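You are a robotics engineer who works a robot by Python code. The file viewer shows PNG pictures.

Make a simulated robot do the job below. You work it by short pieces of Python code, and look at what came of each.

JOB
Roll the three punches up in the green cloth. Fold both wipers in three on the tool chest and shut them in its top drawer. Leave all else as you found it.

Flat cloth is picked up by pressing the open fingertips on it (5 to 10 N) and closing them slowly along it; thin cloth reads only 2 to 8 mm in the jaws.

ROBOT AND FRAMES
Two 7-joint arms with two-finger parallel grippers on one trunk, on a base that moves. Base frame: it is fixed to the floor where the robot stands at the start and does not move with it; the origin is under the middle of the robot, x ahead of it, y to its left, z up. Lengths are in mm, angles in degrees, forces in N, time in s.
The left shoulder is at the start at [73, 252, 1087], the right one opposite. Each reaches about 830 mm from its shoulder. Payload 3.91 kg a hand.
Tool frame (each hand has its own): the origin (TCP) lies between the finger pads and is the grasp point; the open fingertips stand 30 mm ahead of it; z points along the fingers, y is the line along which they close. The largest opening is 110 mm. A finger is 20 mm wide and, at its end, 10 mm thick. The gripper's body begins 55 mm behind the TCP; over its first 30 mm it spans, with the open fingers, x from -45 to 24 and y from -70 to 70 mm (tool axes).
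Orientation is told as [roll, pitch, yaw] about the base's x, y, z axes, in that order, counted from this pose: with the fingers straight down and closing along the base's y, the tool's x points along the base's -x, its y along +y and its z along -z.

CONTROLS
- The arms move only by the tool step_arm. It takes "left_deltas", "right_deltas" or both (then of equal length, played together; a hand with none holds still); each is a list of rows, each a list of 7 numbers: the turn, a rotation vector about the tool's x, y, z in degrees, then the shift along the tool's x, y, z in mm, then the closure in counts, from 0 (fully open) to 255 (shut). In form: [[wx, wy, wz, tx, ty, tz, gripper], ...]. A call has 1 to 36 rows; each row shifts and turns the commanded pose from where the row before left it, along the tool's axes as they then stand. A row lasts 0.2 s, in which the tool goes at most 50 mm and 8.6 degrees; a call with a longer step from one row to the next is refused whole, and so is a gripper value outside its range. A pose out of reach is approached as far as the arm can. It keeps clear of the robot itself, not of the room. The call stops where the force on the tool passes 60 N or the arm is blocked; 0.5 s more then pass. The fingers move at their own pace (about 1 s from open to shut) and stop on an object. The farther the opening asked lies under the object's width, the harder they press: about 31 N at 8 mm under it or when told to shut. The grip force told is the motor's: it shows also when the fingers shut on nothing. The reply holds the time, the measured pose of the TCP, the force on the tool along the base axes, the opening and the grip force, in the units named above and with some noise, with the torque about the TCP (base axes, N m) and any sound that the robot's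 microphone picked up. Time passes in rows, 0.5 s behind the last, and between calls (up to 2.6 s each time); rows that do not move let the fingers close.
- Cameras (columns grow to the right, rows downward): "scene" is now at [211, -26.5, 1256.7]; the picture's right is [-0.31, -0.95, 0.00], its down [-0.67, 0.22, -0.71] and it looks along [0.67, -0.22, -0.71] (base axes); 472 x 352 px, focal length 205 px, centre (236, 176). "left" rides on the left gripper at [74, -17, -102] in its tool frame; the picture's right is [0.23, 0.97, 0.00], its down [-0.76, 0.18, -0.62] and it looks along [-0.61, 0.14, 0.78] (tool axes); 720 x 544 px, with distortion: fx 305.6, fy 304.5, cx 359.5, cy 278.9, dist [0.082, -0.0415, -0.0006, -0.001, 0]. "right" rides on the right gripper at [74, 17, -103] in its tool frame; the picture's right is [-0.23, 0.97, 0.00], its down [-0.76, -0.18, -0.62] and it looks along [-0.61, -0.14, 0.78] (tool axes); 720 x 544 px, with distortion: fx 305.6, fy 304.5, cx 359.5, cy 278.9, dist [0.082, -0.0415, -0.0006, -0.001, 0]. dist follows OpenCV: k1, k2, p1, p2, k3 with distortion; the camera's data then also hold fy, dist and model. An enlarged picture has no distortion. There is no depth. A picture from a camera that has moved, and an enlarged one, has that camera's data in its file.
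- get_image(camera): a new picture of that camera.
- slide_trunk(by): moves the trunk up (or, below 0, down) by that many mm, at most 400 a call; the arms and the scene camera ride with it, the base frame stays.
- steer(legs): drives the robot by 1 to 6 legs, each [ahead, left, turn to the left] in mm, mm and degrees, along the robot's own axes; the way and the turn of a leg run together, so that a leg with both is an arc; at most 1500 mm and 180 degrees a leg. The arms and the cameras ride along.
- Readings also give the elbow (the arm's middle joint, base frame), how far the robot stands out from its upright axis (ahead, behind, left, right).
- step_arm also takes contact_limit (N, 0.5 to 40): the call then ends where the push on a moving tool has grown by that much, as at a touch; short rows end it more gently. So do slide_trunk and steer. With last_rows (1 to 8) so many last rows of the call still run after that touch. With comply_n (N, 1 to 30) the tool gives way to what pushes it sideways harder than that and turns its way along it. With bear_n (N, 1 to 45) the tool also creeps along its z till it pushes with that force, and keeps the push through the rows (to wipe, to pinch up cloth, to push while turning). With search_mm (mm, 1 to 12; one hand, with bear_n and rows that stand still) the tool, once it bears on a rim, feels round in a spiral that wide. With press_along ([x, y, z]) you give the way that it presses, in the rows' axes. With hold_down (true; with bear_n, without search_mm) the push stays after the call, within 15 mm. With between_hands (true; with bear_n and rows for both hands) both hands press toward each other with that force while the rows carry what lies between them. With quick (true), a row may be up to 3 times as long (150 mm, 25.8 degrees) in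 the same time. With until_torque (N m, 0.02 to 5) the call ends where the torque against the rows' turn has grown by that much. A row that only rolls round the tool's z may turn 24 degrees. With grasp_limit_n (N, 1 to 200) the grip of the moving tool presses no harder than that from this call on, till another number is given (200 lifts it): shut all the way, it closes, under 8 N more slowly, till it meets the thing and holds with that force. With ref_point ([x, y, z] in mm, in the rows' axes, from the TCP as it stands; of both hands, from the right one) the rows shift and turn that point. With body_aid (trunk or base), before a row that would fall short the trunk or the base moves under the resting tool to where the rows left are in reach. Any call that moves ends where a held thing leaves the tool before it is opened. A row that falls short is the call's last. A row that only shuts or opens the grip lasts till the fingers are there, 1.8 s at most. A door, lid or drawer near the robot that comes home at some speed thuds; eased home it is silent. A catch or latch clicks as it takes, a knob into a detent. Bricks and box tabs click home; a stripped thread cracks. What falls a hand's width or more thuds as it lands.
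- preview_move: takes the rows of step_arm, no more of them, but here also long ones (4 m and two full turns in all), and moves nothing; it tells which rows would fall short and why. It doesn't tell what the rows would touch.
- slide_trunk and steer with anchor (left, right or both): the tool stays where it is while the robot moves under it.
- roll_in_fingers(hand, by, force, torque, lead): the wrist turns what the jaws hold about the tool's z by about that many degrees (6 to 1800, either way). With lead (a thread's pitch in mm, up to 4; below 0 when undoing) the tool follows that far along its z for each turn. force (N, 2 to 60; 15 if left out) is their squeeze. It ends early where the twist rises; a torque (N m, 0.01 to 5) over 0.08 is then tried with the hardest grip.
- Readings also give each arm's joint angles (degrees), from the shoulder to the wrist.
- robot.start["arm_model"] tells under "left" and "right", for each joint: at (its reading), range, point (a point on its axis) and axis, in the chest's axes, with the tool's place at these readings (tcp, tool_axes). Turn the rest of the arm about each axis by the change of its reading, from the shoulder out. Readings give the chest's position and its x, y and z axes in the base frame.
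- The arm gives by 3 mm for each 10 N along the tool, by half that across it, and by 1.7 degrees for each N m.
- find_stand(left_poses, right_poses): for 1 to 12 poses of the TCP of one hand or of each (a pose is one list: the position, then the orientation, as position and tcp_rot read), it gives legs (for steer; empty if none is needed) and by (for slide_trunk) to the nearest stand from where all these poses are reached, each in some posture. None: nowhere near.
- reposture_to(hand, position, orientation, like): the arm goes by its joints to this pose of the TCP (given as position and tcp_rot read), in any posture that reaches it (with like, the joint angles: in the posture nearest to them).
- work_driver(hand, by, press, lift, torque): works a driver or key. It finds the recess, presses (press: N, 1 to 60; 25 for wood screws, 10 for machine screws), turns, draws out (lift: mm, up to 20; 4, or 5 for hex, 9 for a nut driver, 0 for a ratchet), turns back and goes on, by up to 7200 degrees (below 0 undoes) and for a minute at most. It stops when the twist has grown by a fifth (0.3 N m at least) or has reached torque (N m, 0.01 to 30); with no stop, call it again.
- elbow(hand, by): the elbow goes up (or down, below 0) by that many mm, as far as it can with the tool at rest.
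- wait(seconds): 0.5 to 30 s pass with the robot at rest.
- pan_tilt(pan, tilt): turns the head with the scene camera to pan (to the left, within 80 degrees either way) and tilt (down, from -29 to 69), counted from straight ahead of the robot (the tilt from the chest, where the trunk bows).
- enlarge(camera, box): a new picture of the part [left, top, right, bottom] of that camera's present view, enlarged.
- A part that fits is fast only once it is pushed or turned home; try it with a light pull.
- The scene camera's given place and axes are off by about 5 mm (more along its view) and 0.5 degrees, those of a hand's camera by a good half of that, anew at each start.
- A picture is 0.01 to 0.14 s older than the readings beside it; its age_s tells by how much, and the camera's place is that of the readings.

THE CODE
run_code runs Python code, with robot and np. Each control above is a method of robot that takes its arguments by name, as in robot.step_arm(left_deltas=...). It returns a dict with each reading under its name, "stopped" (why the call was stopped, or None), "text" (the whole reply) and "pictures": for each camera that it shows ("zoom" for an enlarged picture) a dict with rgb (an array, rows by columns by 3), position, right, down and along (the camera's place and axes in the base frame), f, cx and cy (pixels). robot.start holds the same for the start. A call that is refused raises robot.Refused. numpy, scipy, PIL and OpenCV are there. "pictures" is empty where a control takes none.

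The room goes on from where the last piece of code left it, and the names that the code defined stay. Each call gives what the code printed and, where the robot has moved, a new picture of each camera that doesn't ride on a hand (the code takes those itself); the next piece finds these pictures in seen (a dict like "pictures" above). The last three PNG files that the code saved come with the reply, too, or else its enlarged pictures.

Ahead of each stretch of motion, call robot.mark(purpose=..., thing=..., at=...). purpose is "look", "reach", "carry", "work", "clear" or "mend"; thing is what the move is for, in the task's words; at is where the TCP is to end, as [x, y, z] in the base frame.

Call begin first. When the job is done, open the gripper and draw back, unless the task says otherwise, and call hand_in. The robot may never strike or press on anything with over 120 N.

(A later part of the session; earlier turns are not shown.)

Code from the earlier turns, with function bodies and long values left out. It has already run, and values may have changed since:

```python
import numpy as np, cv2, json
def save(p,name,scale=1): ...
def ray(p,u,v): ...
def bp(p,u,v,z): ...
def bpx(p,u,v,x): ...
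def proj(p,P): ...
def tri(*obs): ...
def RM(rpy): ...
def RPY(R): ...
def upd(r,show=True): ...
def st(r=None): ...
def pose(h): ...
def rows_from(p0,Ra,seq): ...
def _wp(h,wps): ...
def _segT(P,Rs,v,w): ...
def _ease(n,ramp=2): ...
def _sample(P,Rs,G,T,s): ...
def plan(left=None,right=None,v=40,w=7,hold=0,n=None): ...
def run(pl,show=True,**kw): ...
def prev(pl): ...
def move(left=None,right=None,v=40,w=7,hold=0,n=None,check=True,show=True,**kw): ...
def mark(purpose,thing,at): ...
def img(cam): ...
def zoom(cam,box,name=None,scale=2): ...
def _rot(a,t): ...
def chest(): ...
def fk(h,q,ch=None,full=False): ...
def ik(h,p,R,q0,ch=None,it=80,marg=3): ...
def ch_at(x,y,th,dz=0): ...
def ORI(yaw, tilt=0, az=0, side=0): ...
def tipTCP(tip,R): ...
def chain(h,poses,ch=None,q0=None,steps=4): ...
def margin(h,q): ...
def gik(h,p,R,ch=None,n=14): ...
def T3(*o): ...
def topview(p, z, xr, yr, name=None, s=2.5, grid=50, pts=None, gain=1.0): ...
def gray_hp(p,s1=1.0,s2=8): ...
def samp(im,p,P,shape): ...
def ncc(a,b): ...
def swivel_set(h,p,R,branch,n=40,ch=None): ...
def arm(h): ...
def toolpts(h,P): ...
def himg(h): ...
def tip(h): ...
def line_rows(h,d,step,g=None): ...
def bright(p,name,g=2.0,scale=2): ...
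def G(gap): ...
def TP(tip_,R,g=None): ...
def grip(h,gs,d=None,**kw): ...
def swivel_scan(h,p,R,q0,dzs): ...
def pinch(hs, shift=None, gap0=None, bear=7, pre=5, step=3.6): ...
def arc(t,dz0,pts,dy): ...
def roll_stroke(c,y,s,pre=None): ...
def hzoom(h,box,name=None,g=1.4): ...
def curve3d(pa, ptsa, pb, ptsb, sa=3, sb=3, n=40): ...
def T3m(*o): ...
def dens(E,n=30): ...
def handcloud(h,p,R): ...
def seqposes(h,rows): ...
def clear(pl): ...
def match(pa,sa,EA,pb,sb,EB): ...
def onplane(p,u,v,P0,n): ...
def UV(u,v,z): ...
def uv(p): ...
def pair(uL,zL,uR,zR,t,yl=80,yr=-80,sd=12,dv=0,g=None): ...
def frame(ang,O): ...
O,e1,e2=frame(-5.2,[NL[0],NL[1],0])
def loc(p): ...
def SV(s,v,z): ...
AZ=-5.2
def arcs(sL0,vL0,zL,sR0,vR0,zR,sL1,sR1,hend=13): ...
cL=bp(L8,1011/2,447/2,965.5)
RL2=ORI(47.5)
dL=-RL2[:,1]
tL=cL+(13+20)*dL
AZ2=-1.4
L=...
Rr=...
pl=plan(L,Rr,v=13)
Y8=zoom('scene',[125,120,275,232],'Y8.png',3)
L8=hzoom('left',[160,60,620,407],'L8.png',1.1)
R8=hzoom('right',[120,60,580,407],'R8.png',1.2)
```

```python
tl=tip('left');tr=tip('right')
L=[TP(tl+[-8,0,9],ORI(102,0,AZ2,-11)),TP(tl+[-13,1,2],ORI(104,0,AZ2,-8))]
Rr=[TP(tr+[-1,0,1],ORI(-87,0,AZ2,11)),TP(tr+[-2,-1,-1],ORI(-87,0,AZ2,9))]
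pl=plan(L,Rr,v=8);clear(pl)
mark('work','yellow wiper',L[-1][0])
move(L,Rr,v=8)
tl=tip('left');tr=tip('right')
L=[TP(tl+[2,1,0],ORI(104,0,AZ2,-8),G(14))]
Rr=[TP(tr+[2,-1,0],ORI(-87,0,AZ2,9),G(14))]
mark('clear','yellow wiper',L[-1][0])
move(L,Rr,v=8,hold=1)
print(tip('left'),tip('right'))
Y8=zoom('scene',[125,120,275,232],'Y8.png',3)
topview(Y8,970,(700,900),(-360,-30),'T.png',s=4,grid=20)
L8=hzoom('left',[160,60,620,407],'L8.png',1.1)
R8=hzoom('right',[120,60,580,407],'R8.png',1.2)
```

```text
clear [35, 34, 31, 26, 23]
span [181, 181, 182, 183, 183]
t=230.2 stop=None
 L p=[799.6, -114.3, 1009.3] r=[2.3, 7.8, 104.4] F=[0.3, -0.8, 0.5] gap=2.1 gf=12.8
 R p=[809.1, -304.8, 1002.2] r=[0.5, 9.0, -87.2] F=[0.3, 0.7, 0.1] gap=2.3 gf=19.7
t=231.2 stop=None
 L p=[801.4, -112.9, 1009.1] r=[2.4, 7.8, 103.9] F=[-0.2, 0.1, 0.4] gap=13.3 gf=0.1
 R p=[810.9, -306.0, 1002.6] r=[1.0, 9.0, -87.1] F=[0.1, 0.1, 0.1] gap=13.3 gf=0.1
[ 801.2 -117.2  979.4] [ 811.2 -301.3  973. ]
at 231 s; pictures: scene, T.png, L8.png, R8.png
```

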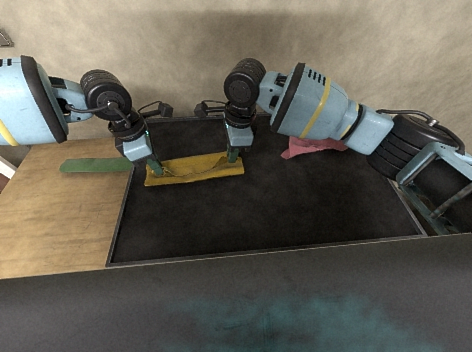

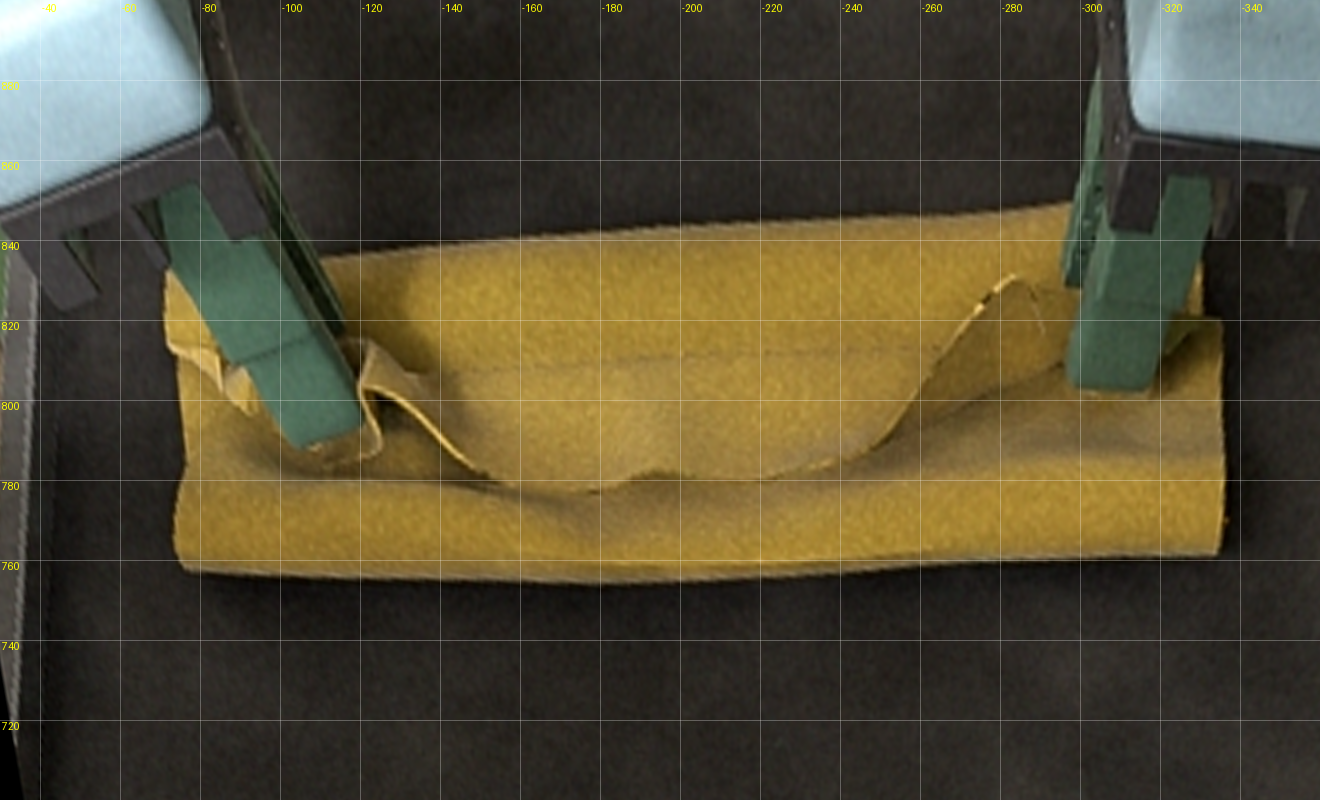

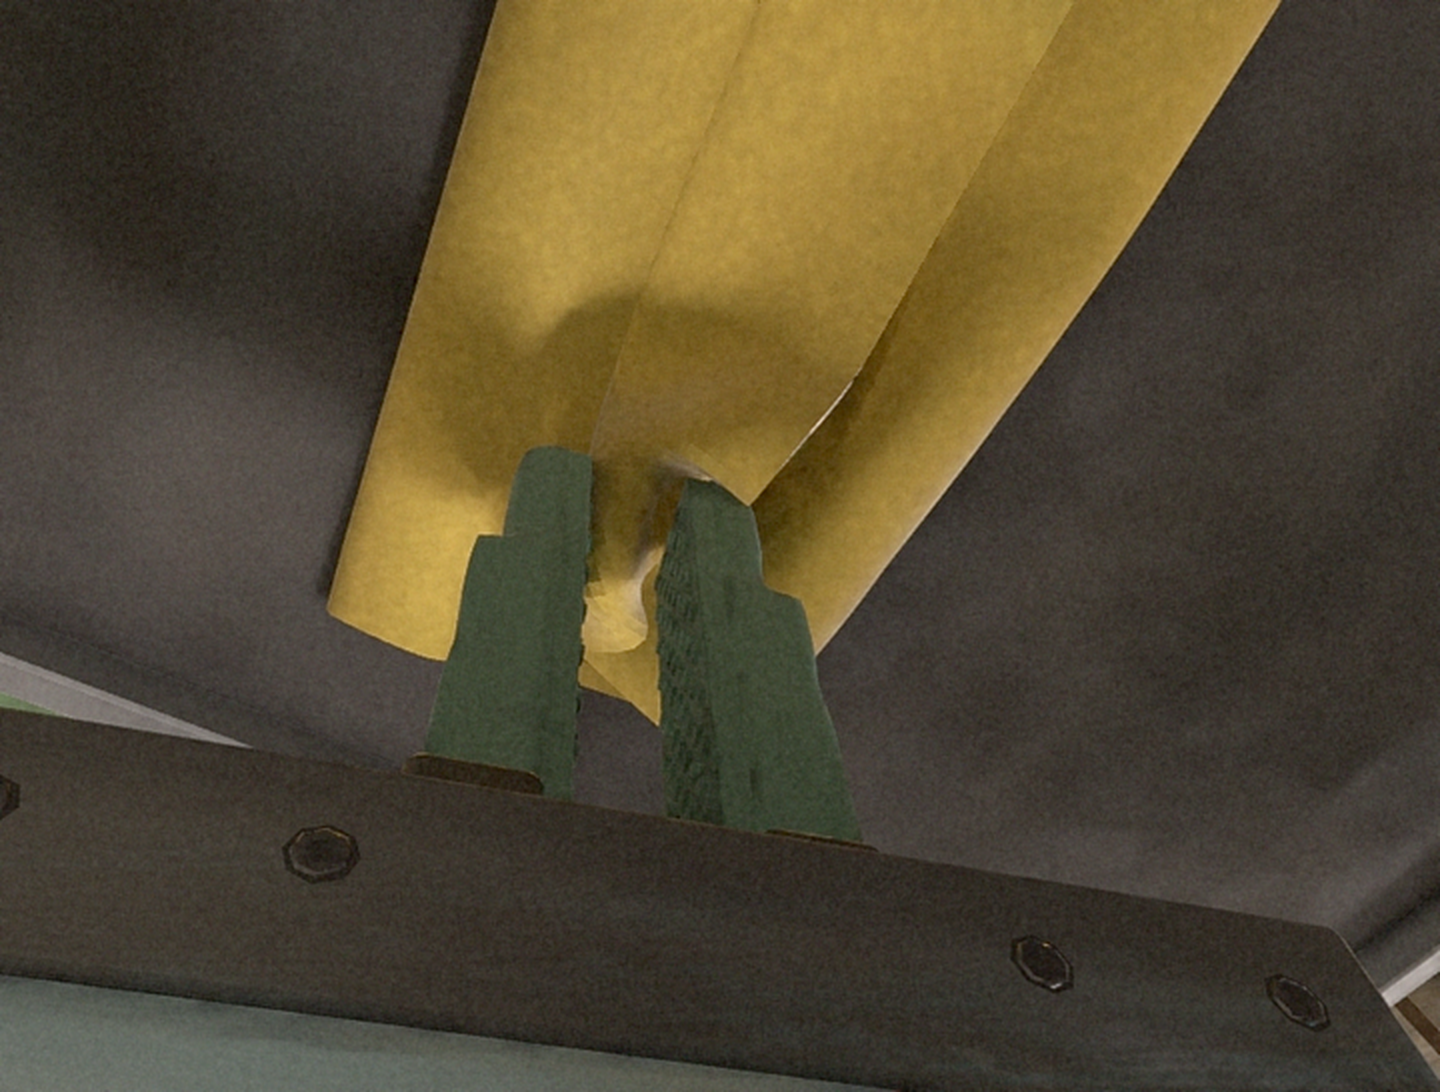

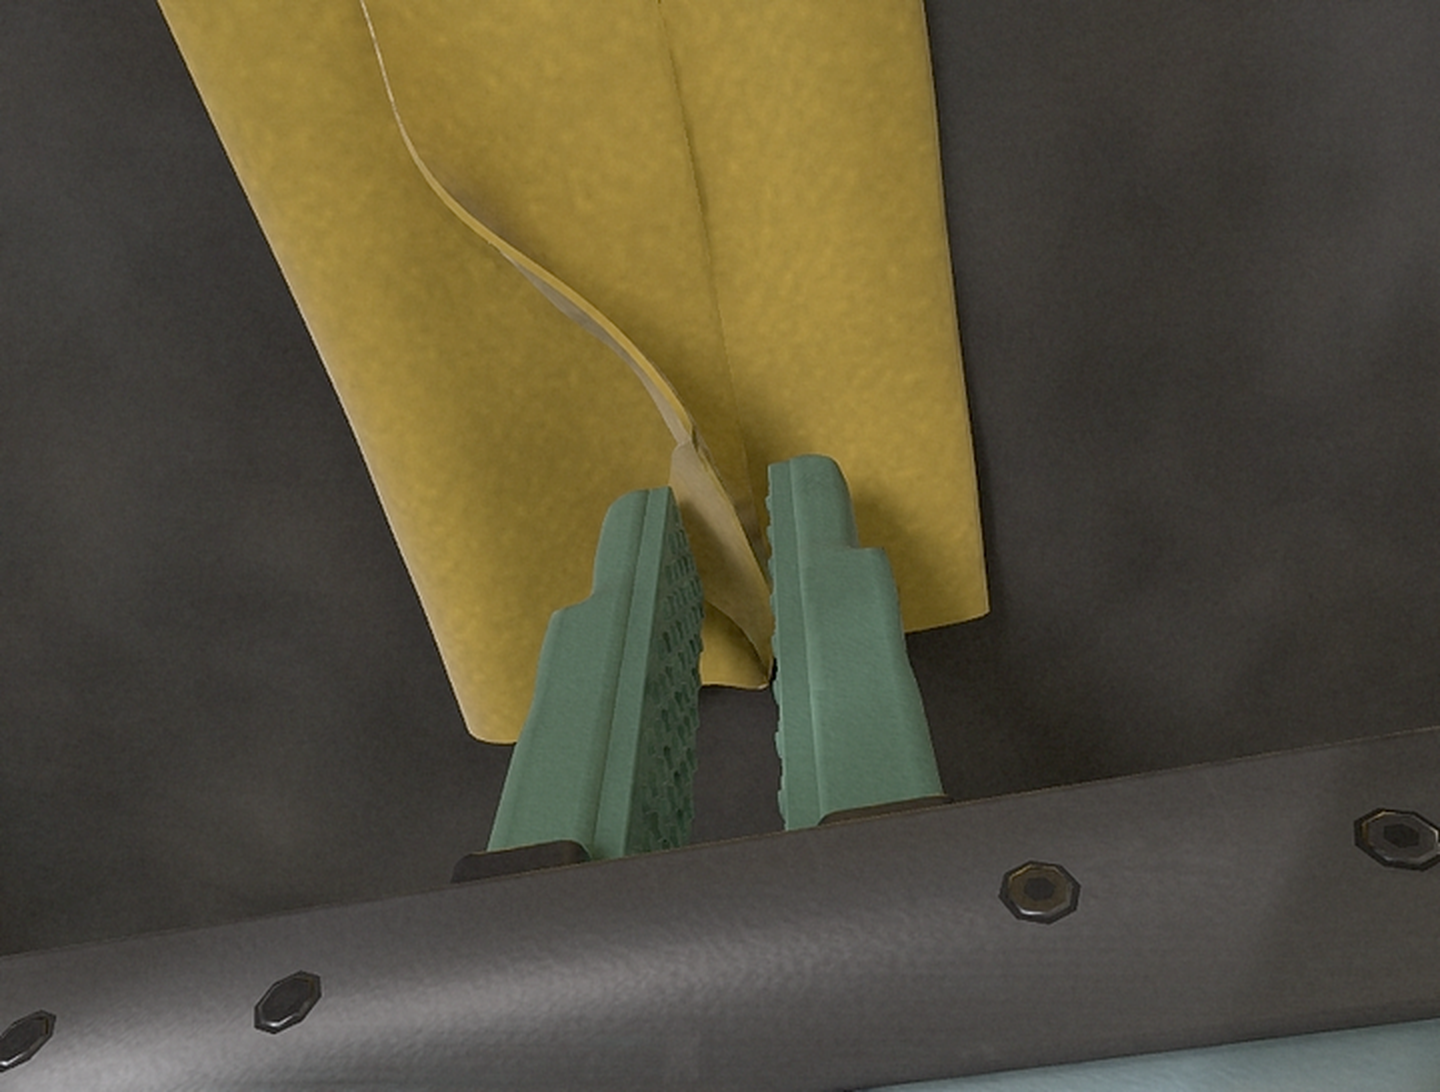

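```python
Ya=zoom('scene',[138,148,198,193],'Ya.png',3)
Yb=zoom('scene',[195,138,255,183],'Yb.png',3)
L9=hzoom('left',[290,130,490,281],'L9.png',1.1)
```

```text
at 231 s; pictures: Ya.png, Yb.png, L9.png
```

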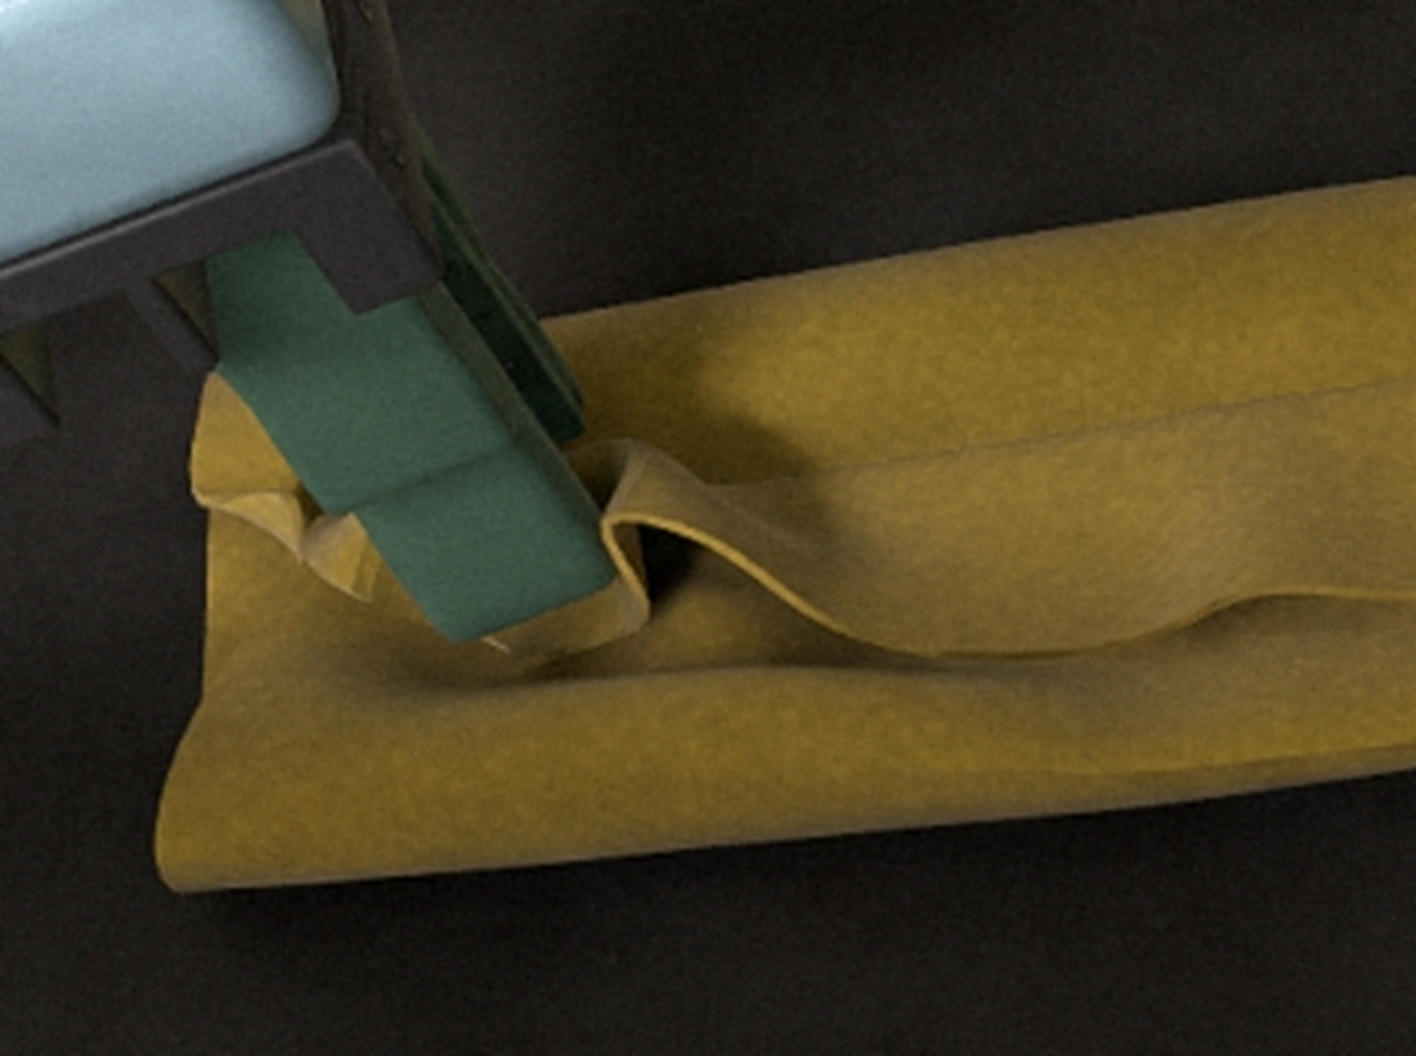

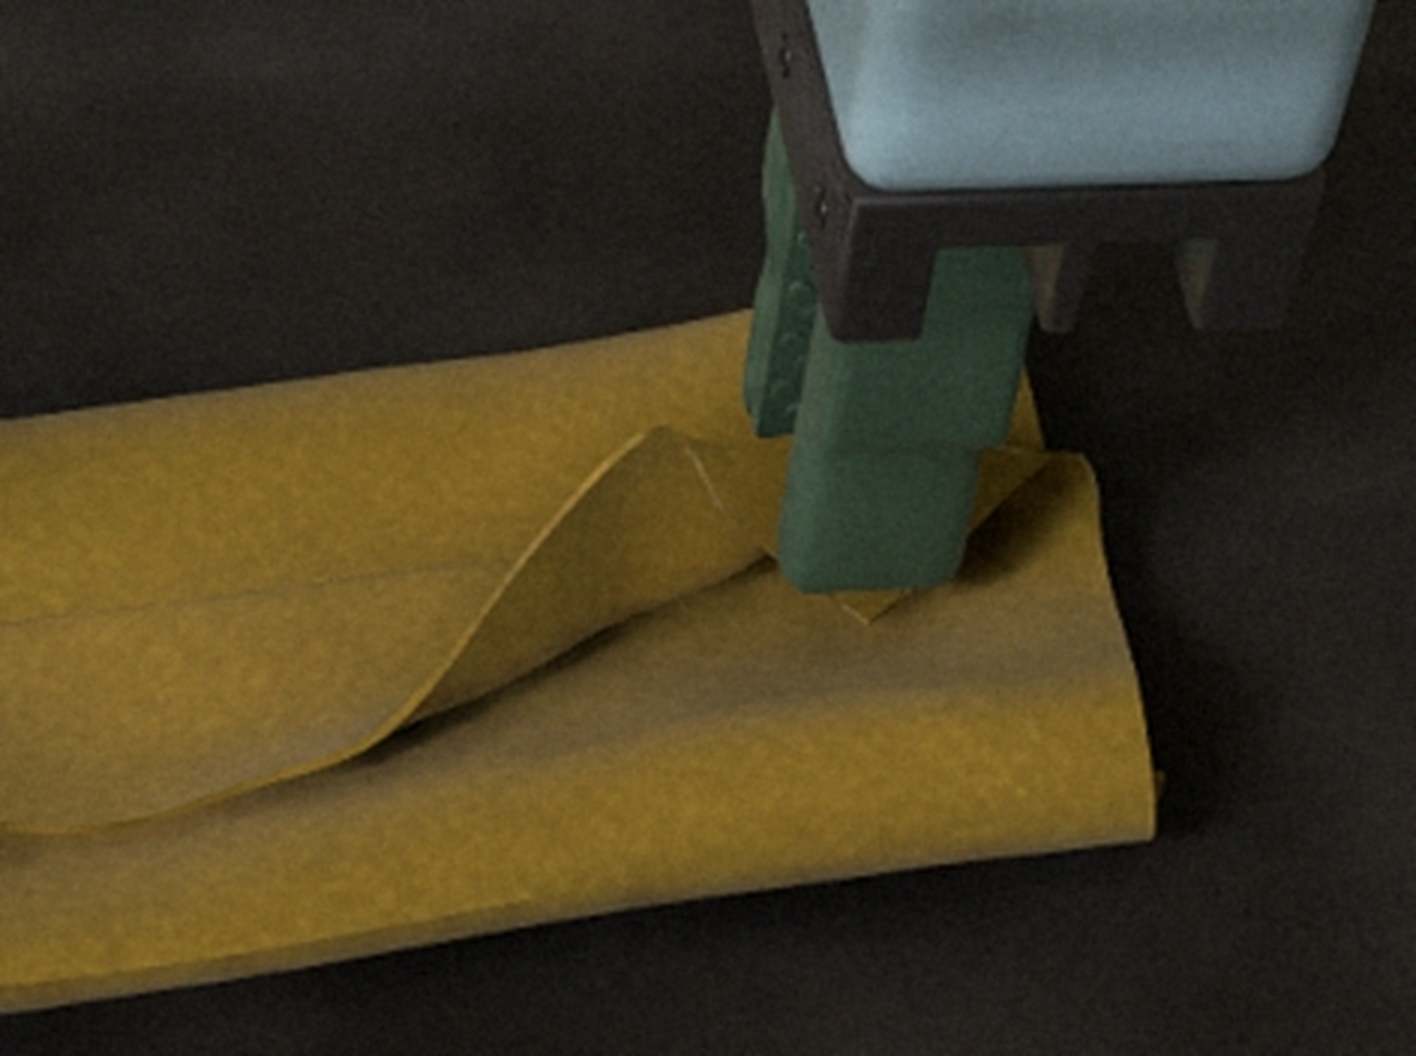

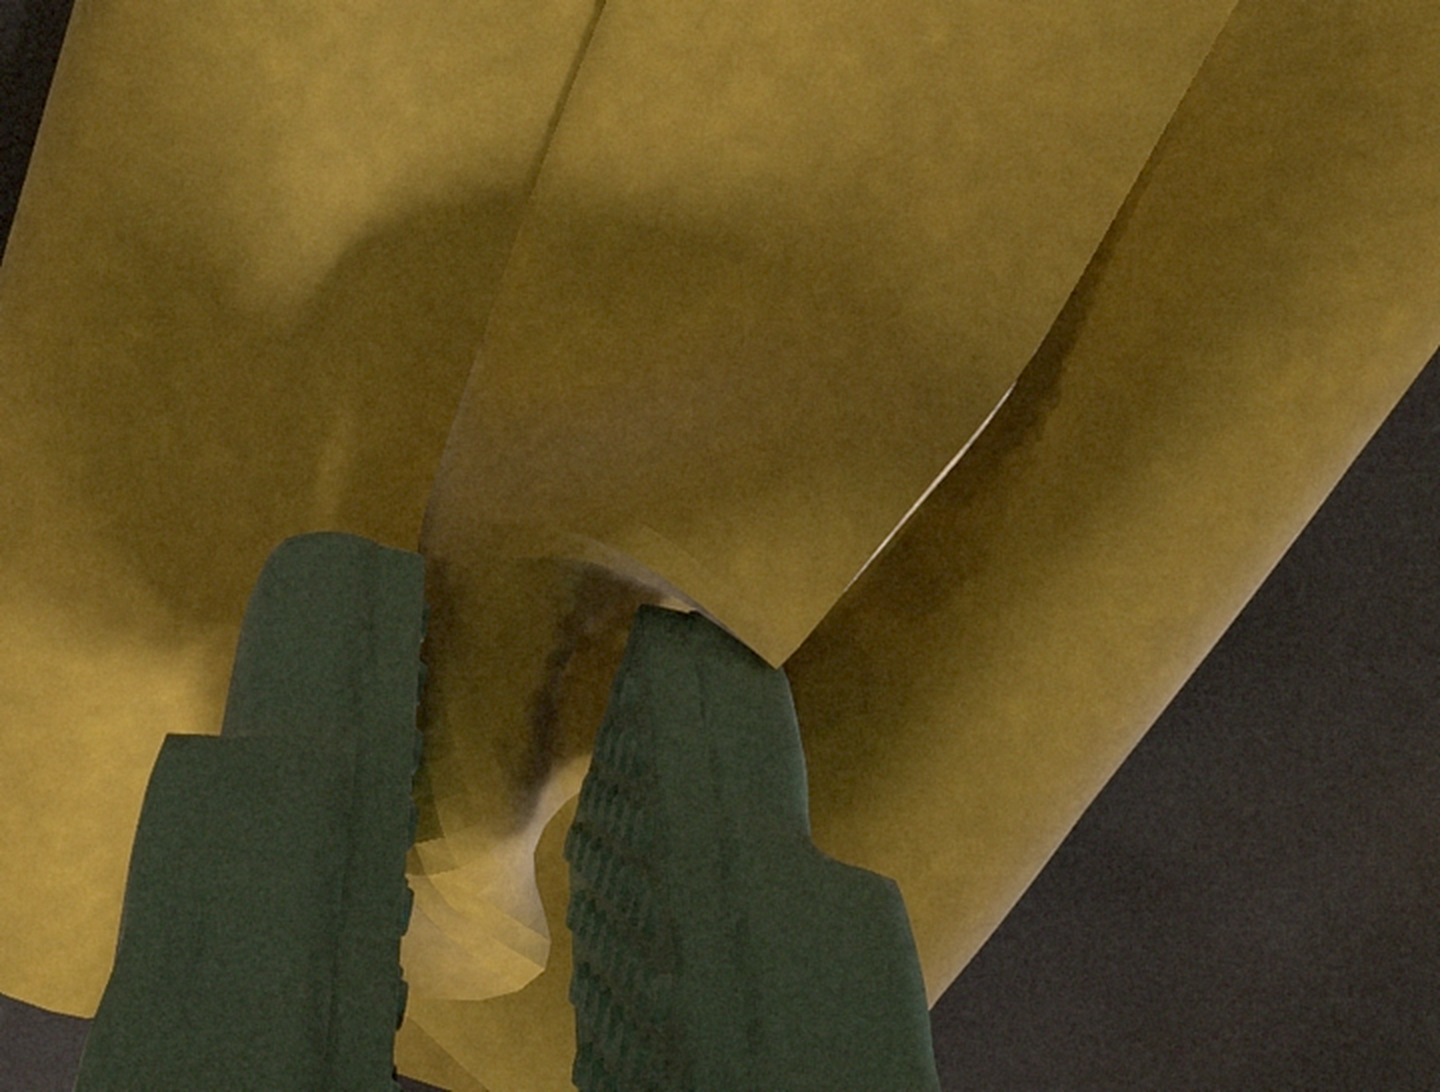

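```python
tl=tip('left');tr=tip('right')
dl=np.array([np.cos(np.radians(25)),np.sin(np.radians(25)),0])
L=[TP(tl+dl*16+[0,0,-3.5],ORI(106,0,AZ2,-4),G(28)),TP(tl+dl*58+[0,0,-5],ORI(110,0,AZ2,-2),G(50))]
Rr=[TP(tr+[16,6,-2],ORI(-87,0,AZ2,7),G(30)),TP(tr+[47,8,-3],ORI(-88,0,AZ2,6),G(52))]
pl=plan(L,Rr,v=10);clear(pl)
mark('work','yellow wiper',L[-1][0])
move(L,Rr,v=10)
print(tip('left'),tip('right'))
Y8=zoom('scene',[125,120,275,232],'Y8.png',3)
L8=hzoom('left',[160,60,620,407],'L8.png',1.1)
R8=hzoom('right',[120,60,580,407],'R8.png',1.2)
```

```text
clear [21, 16, 11, 12, 15, 18, 20, 21]
span [184, 184, 186, 188, 192, 196, 199, 201]
t=233.4 stop=None
 L p=[853.6, -92.0, 1004.8] r=[0.5, 1.8, 109.8] F=[0.0, 0.1, 0.7] gap=48.1 gf=0.0
 R p=[858.1, -296.9, 999.4] r=[0.1, 6.1, -87.7] F=[0.2, -0.2, 0.0] gap=52.3 gf=0.1
[853.7 -93.  974.8] [ 858.  -293.7  969.6]
at 234 s; pictures: scene, Y8.png, L8.png, R8.png
```

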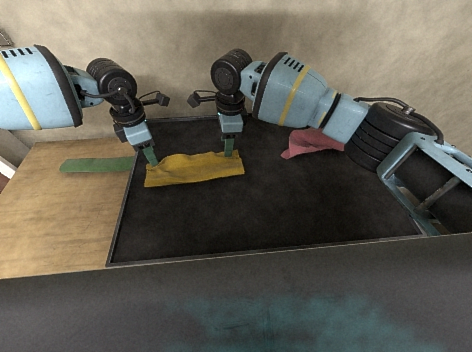

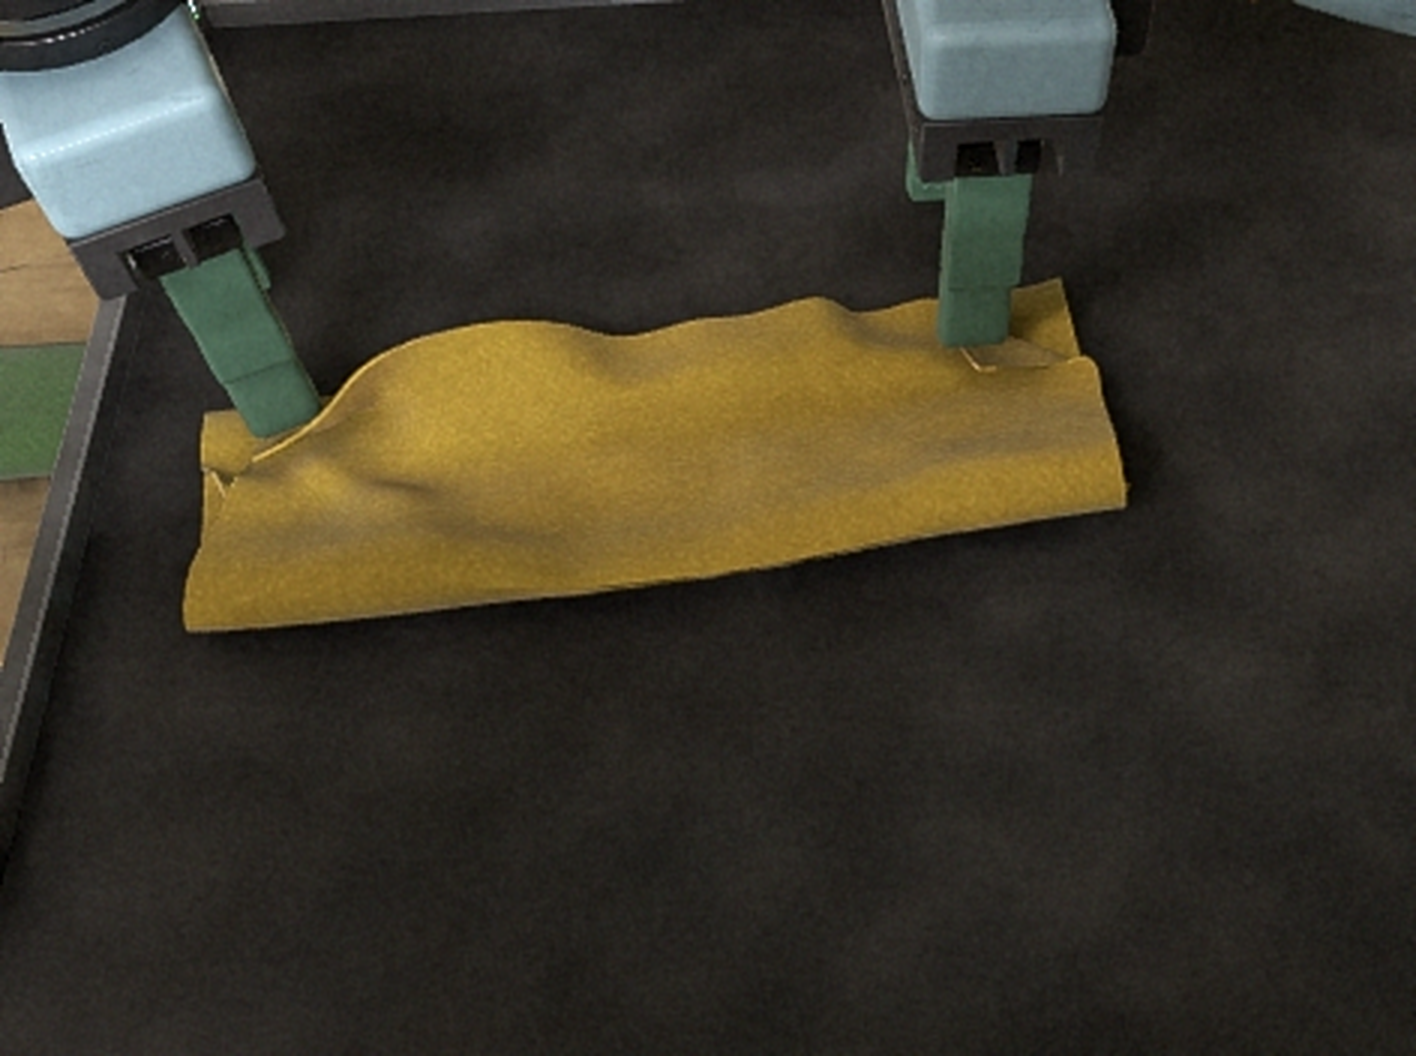

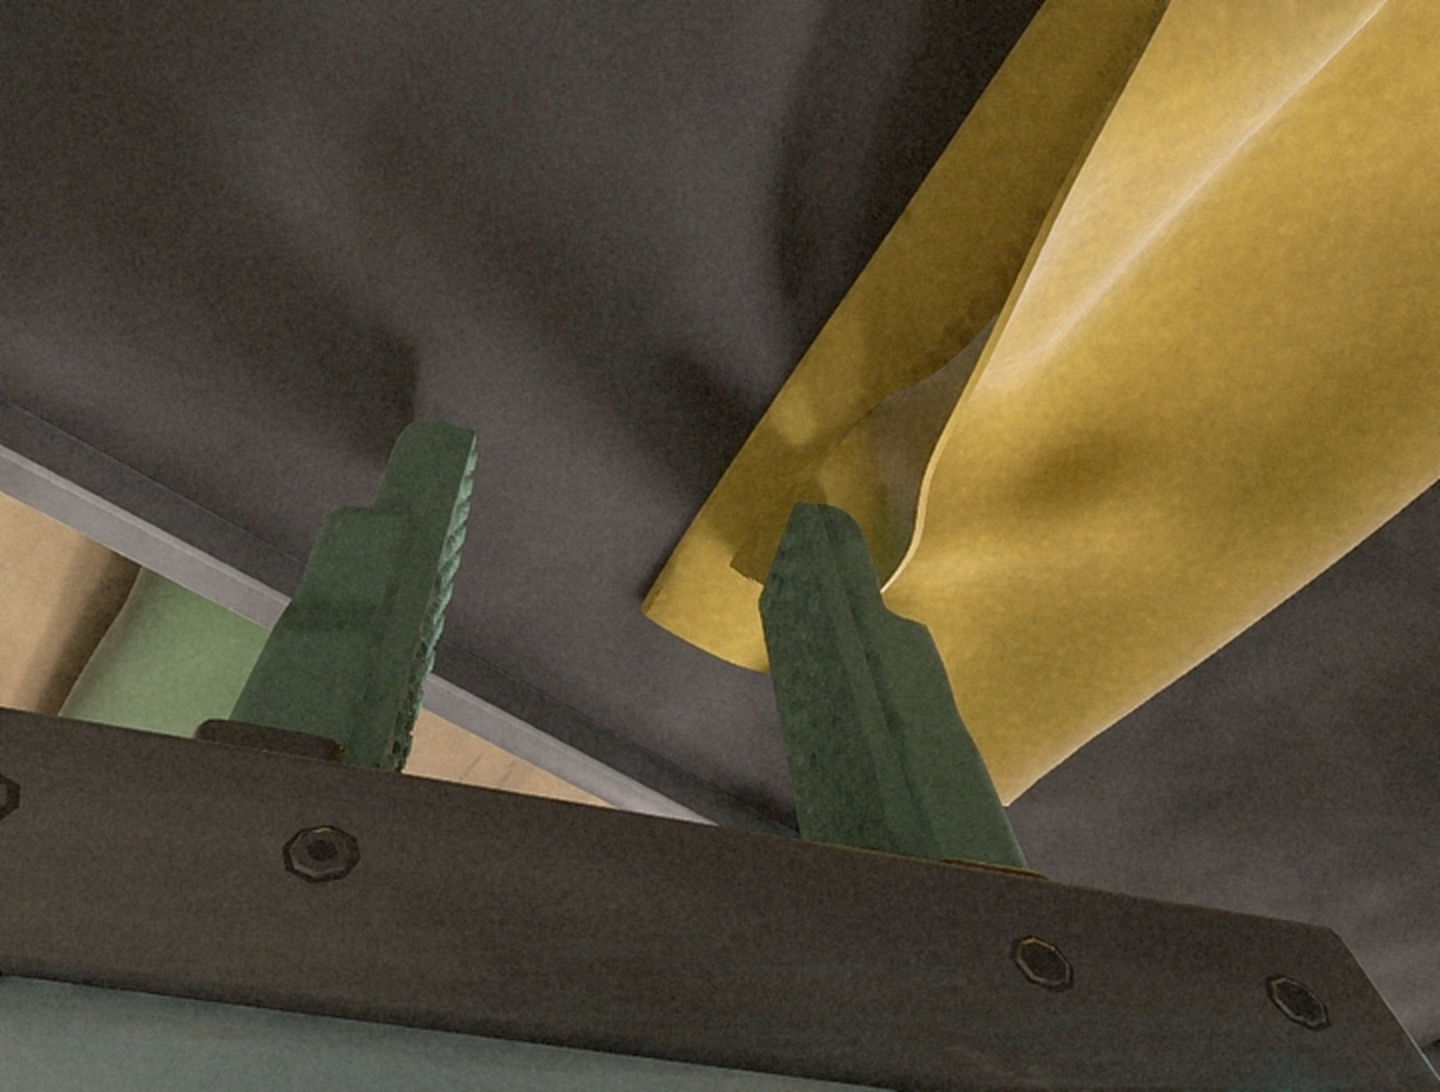

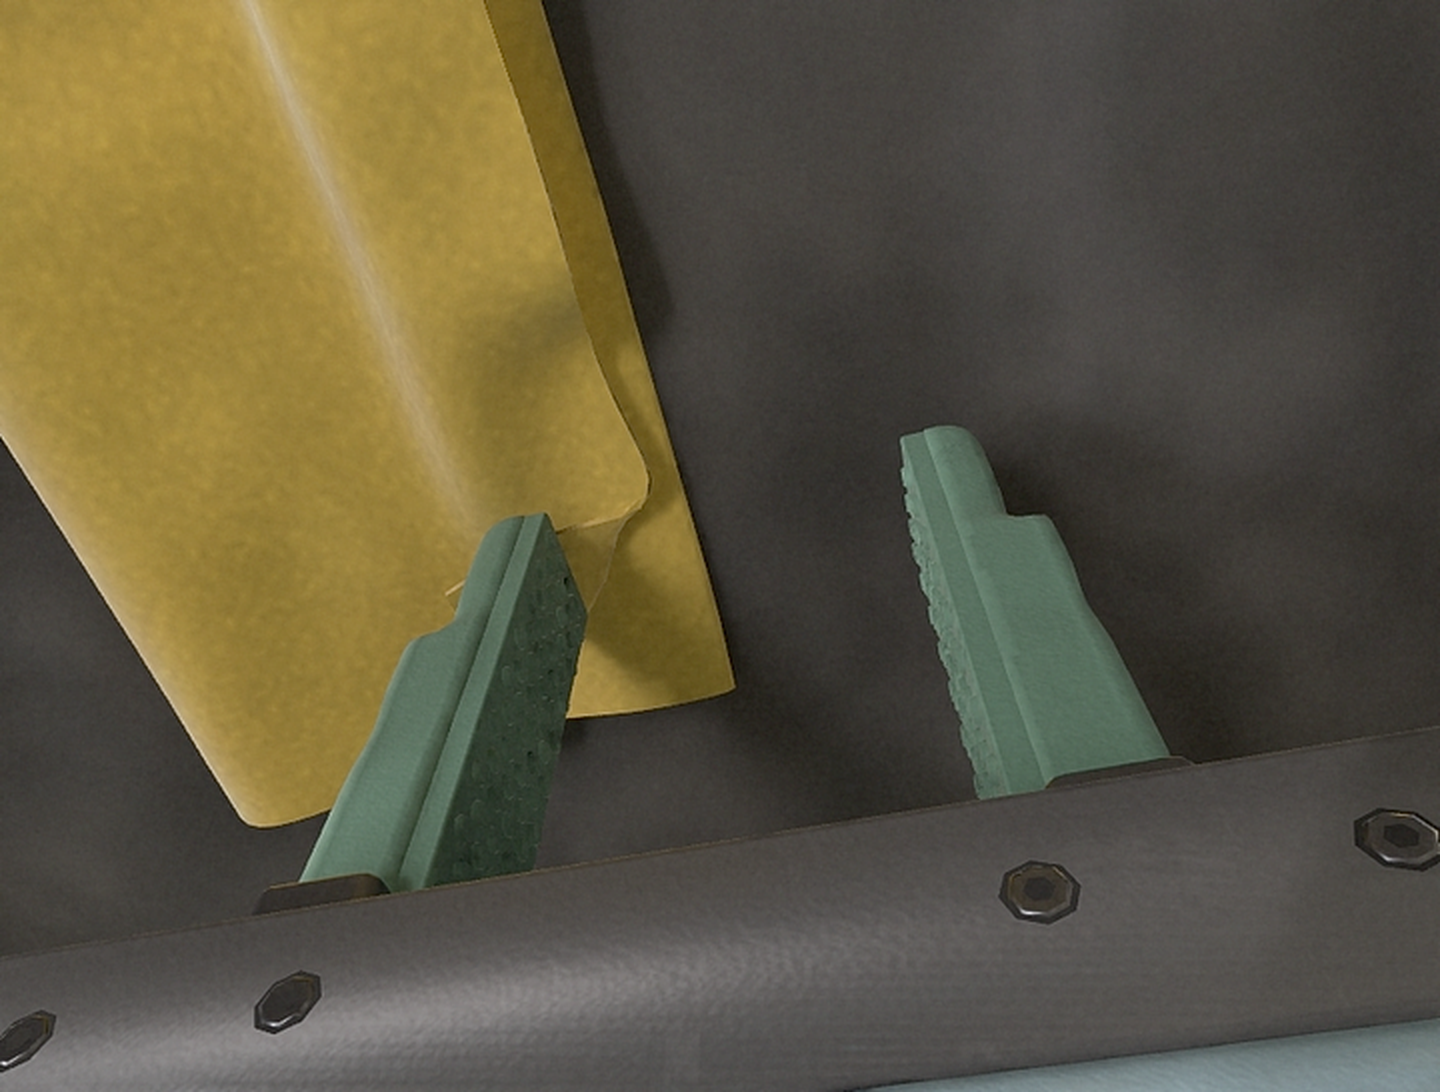

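```python
tl=tip('left');tr=tip('right')
L=[TP(tl+[4,6,16],ORI(108,0,AZ2,-2),G(50)),TP(tl+[-20,8,34],ORI(100,0,AZ2,-2),G(50))]
Rr=[TP(tr+[-1,-3,-2],ORI(-88,0,AZ2,3),G(52)),TP(tr+[24,-34,-2.5],ORI(-88,0,AZ2,0),G(52))]
pl=plan(L,Rr,v=11);clear(pl)
mark('work','yellow wiper',Rr[-1][0])
move(L,Rr,v=11)
print(tip('left'),tip('right'))
Y8=zoom('scene',[125,120,275,232],'Y8.png',3)
L8=hzoom('left',[160,60,620,407],'L8.png',1.1)
R8=hzoom('right',[120,60,580,407],'R8.png',1.2)
```

```text
clear [22, 23, 24, 26, 32, 40, 48, 52]
span [203, 207, 211, 217, 225, 237, 246, 251]
t=235.6 stop=None
 L p=[833.6, -83.4, 1039.1] r=[0.1, 1.9, 100.3] F=[0.0, 0.2, 0.1] gap=48.1 gf=0.0
 R p=[882.2, -327.3, 997.1] r=[0.0, -0.1, -88.2] F=[0.2, 0.1, -0.1] gap=52.3 gf=0.1
[ 833.7  -84.4 1009.1] [ 882.2 -327.4  967.1]
at 236 s; pictures: scene, Y8.png, L8.png, R8.png
```

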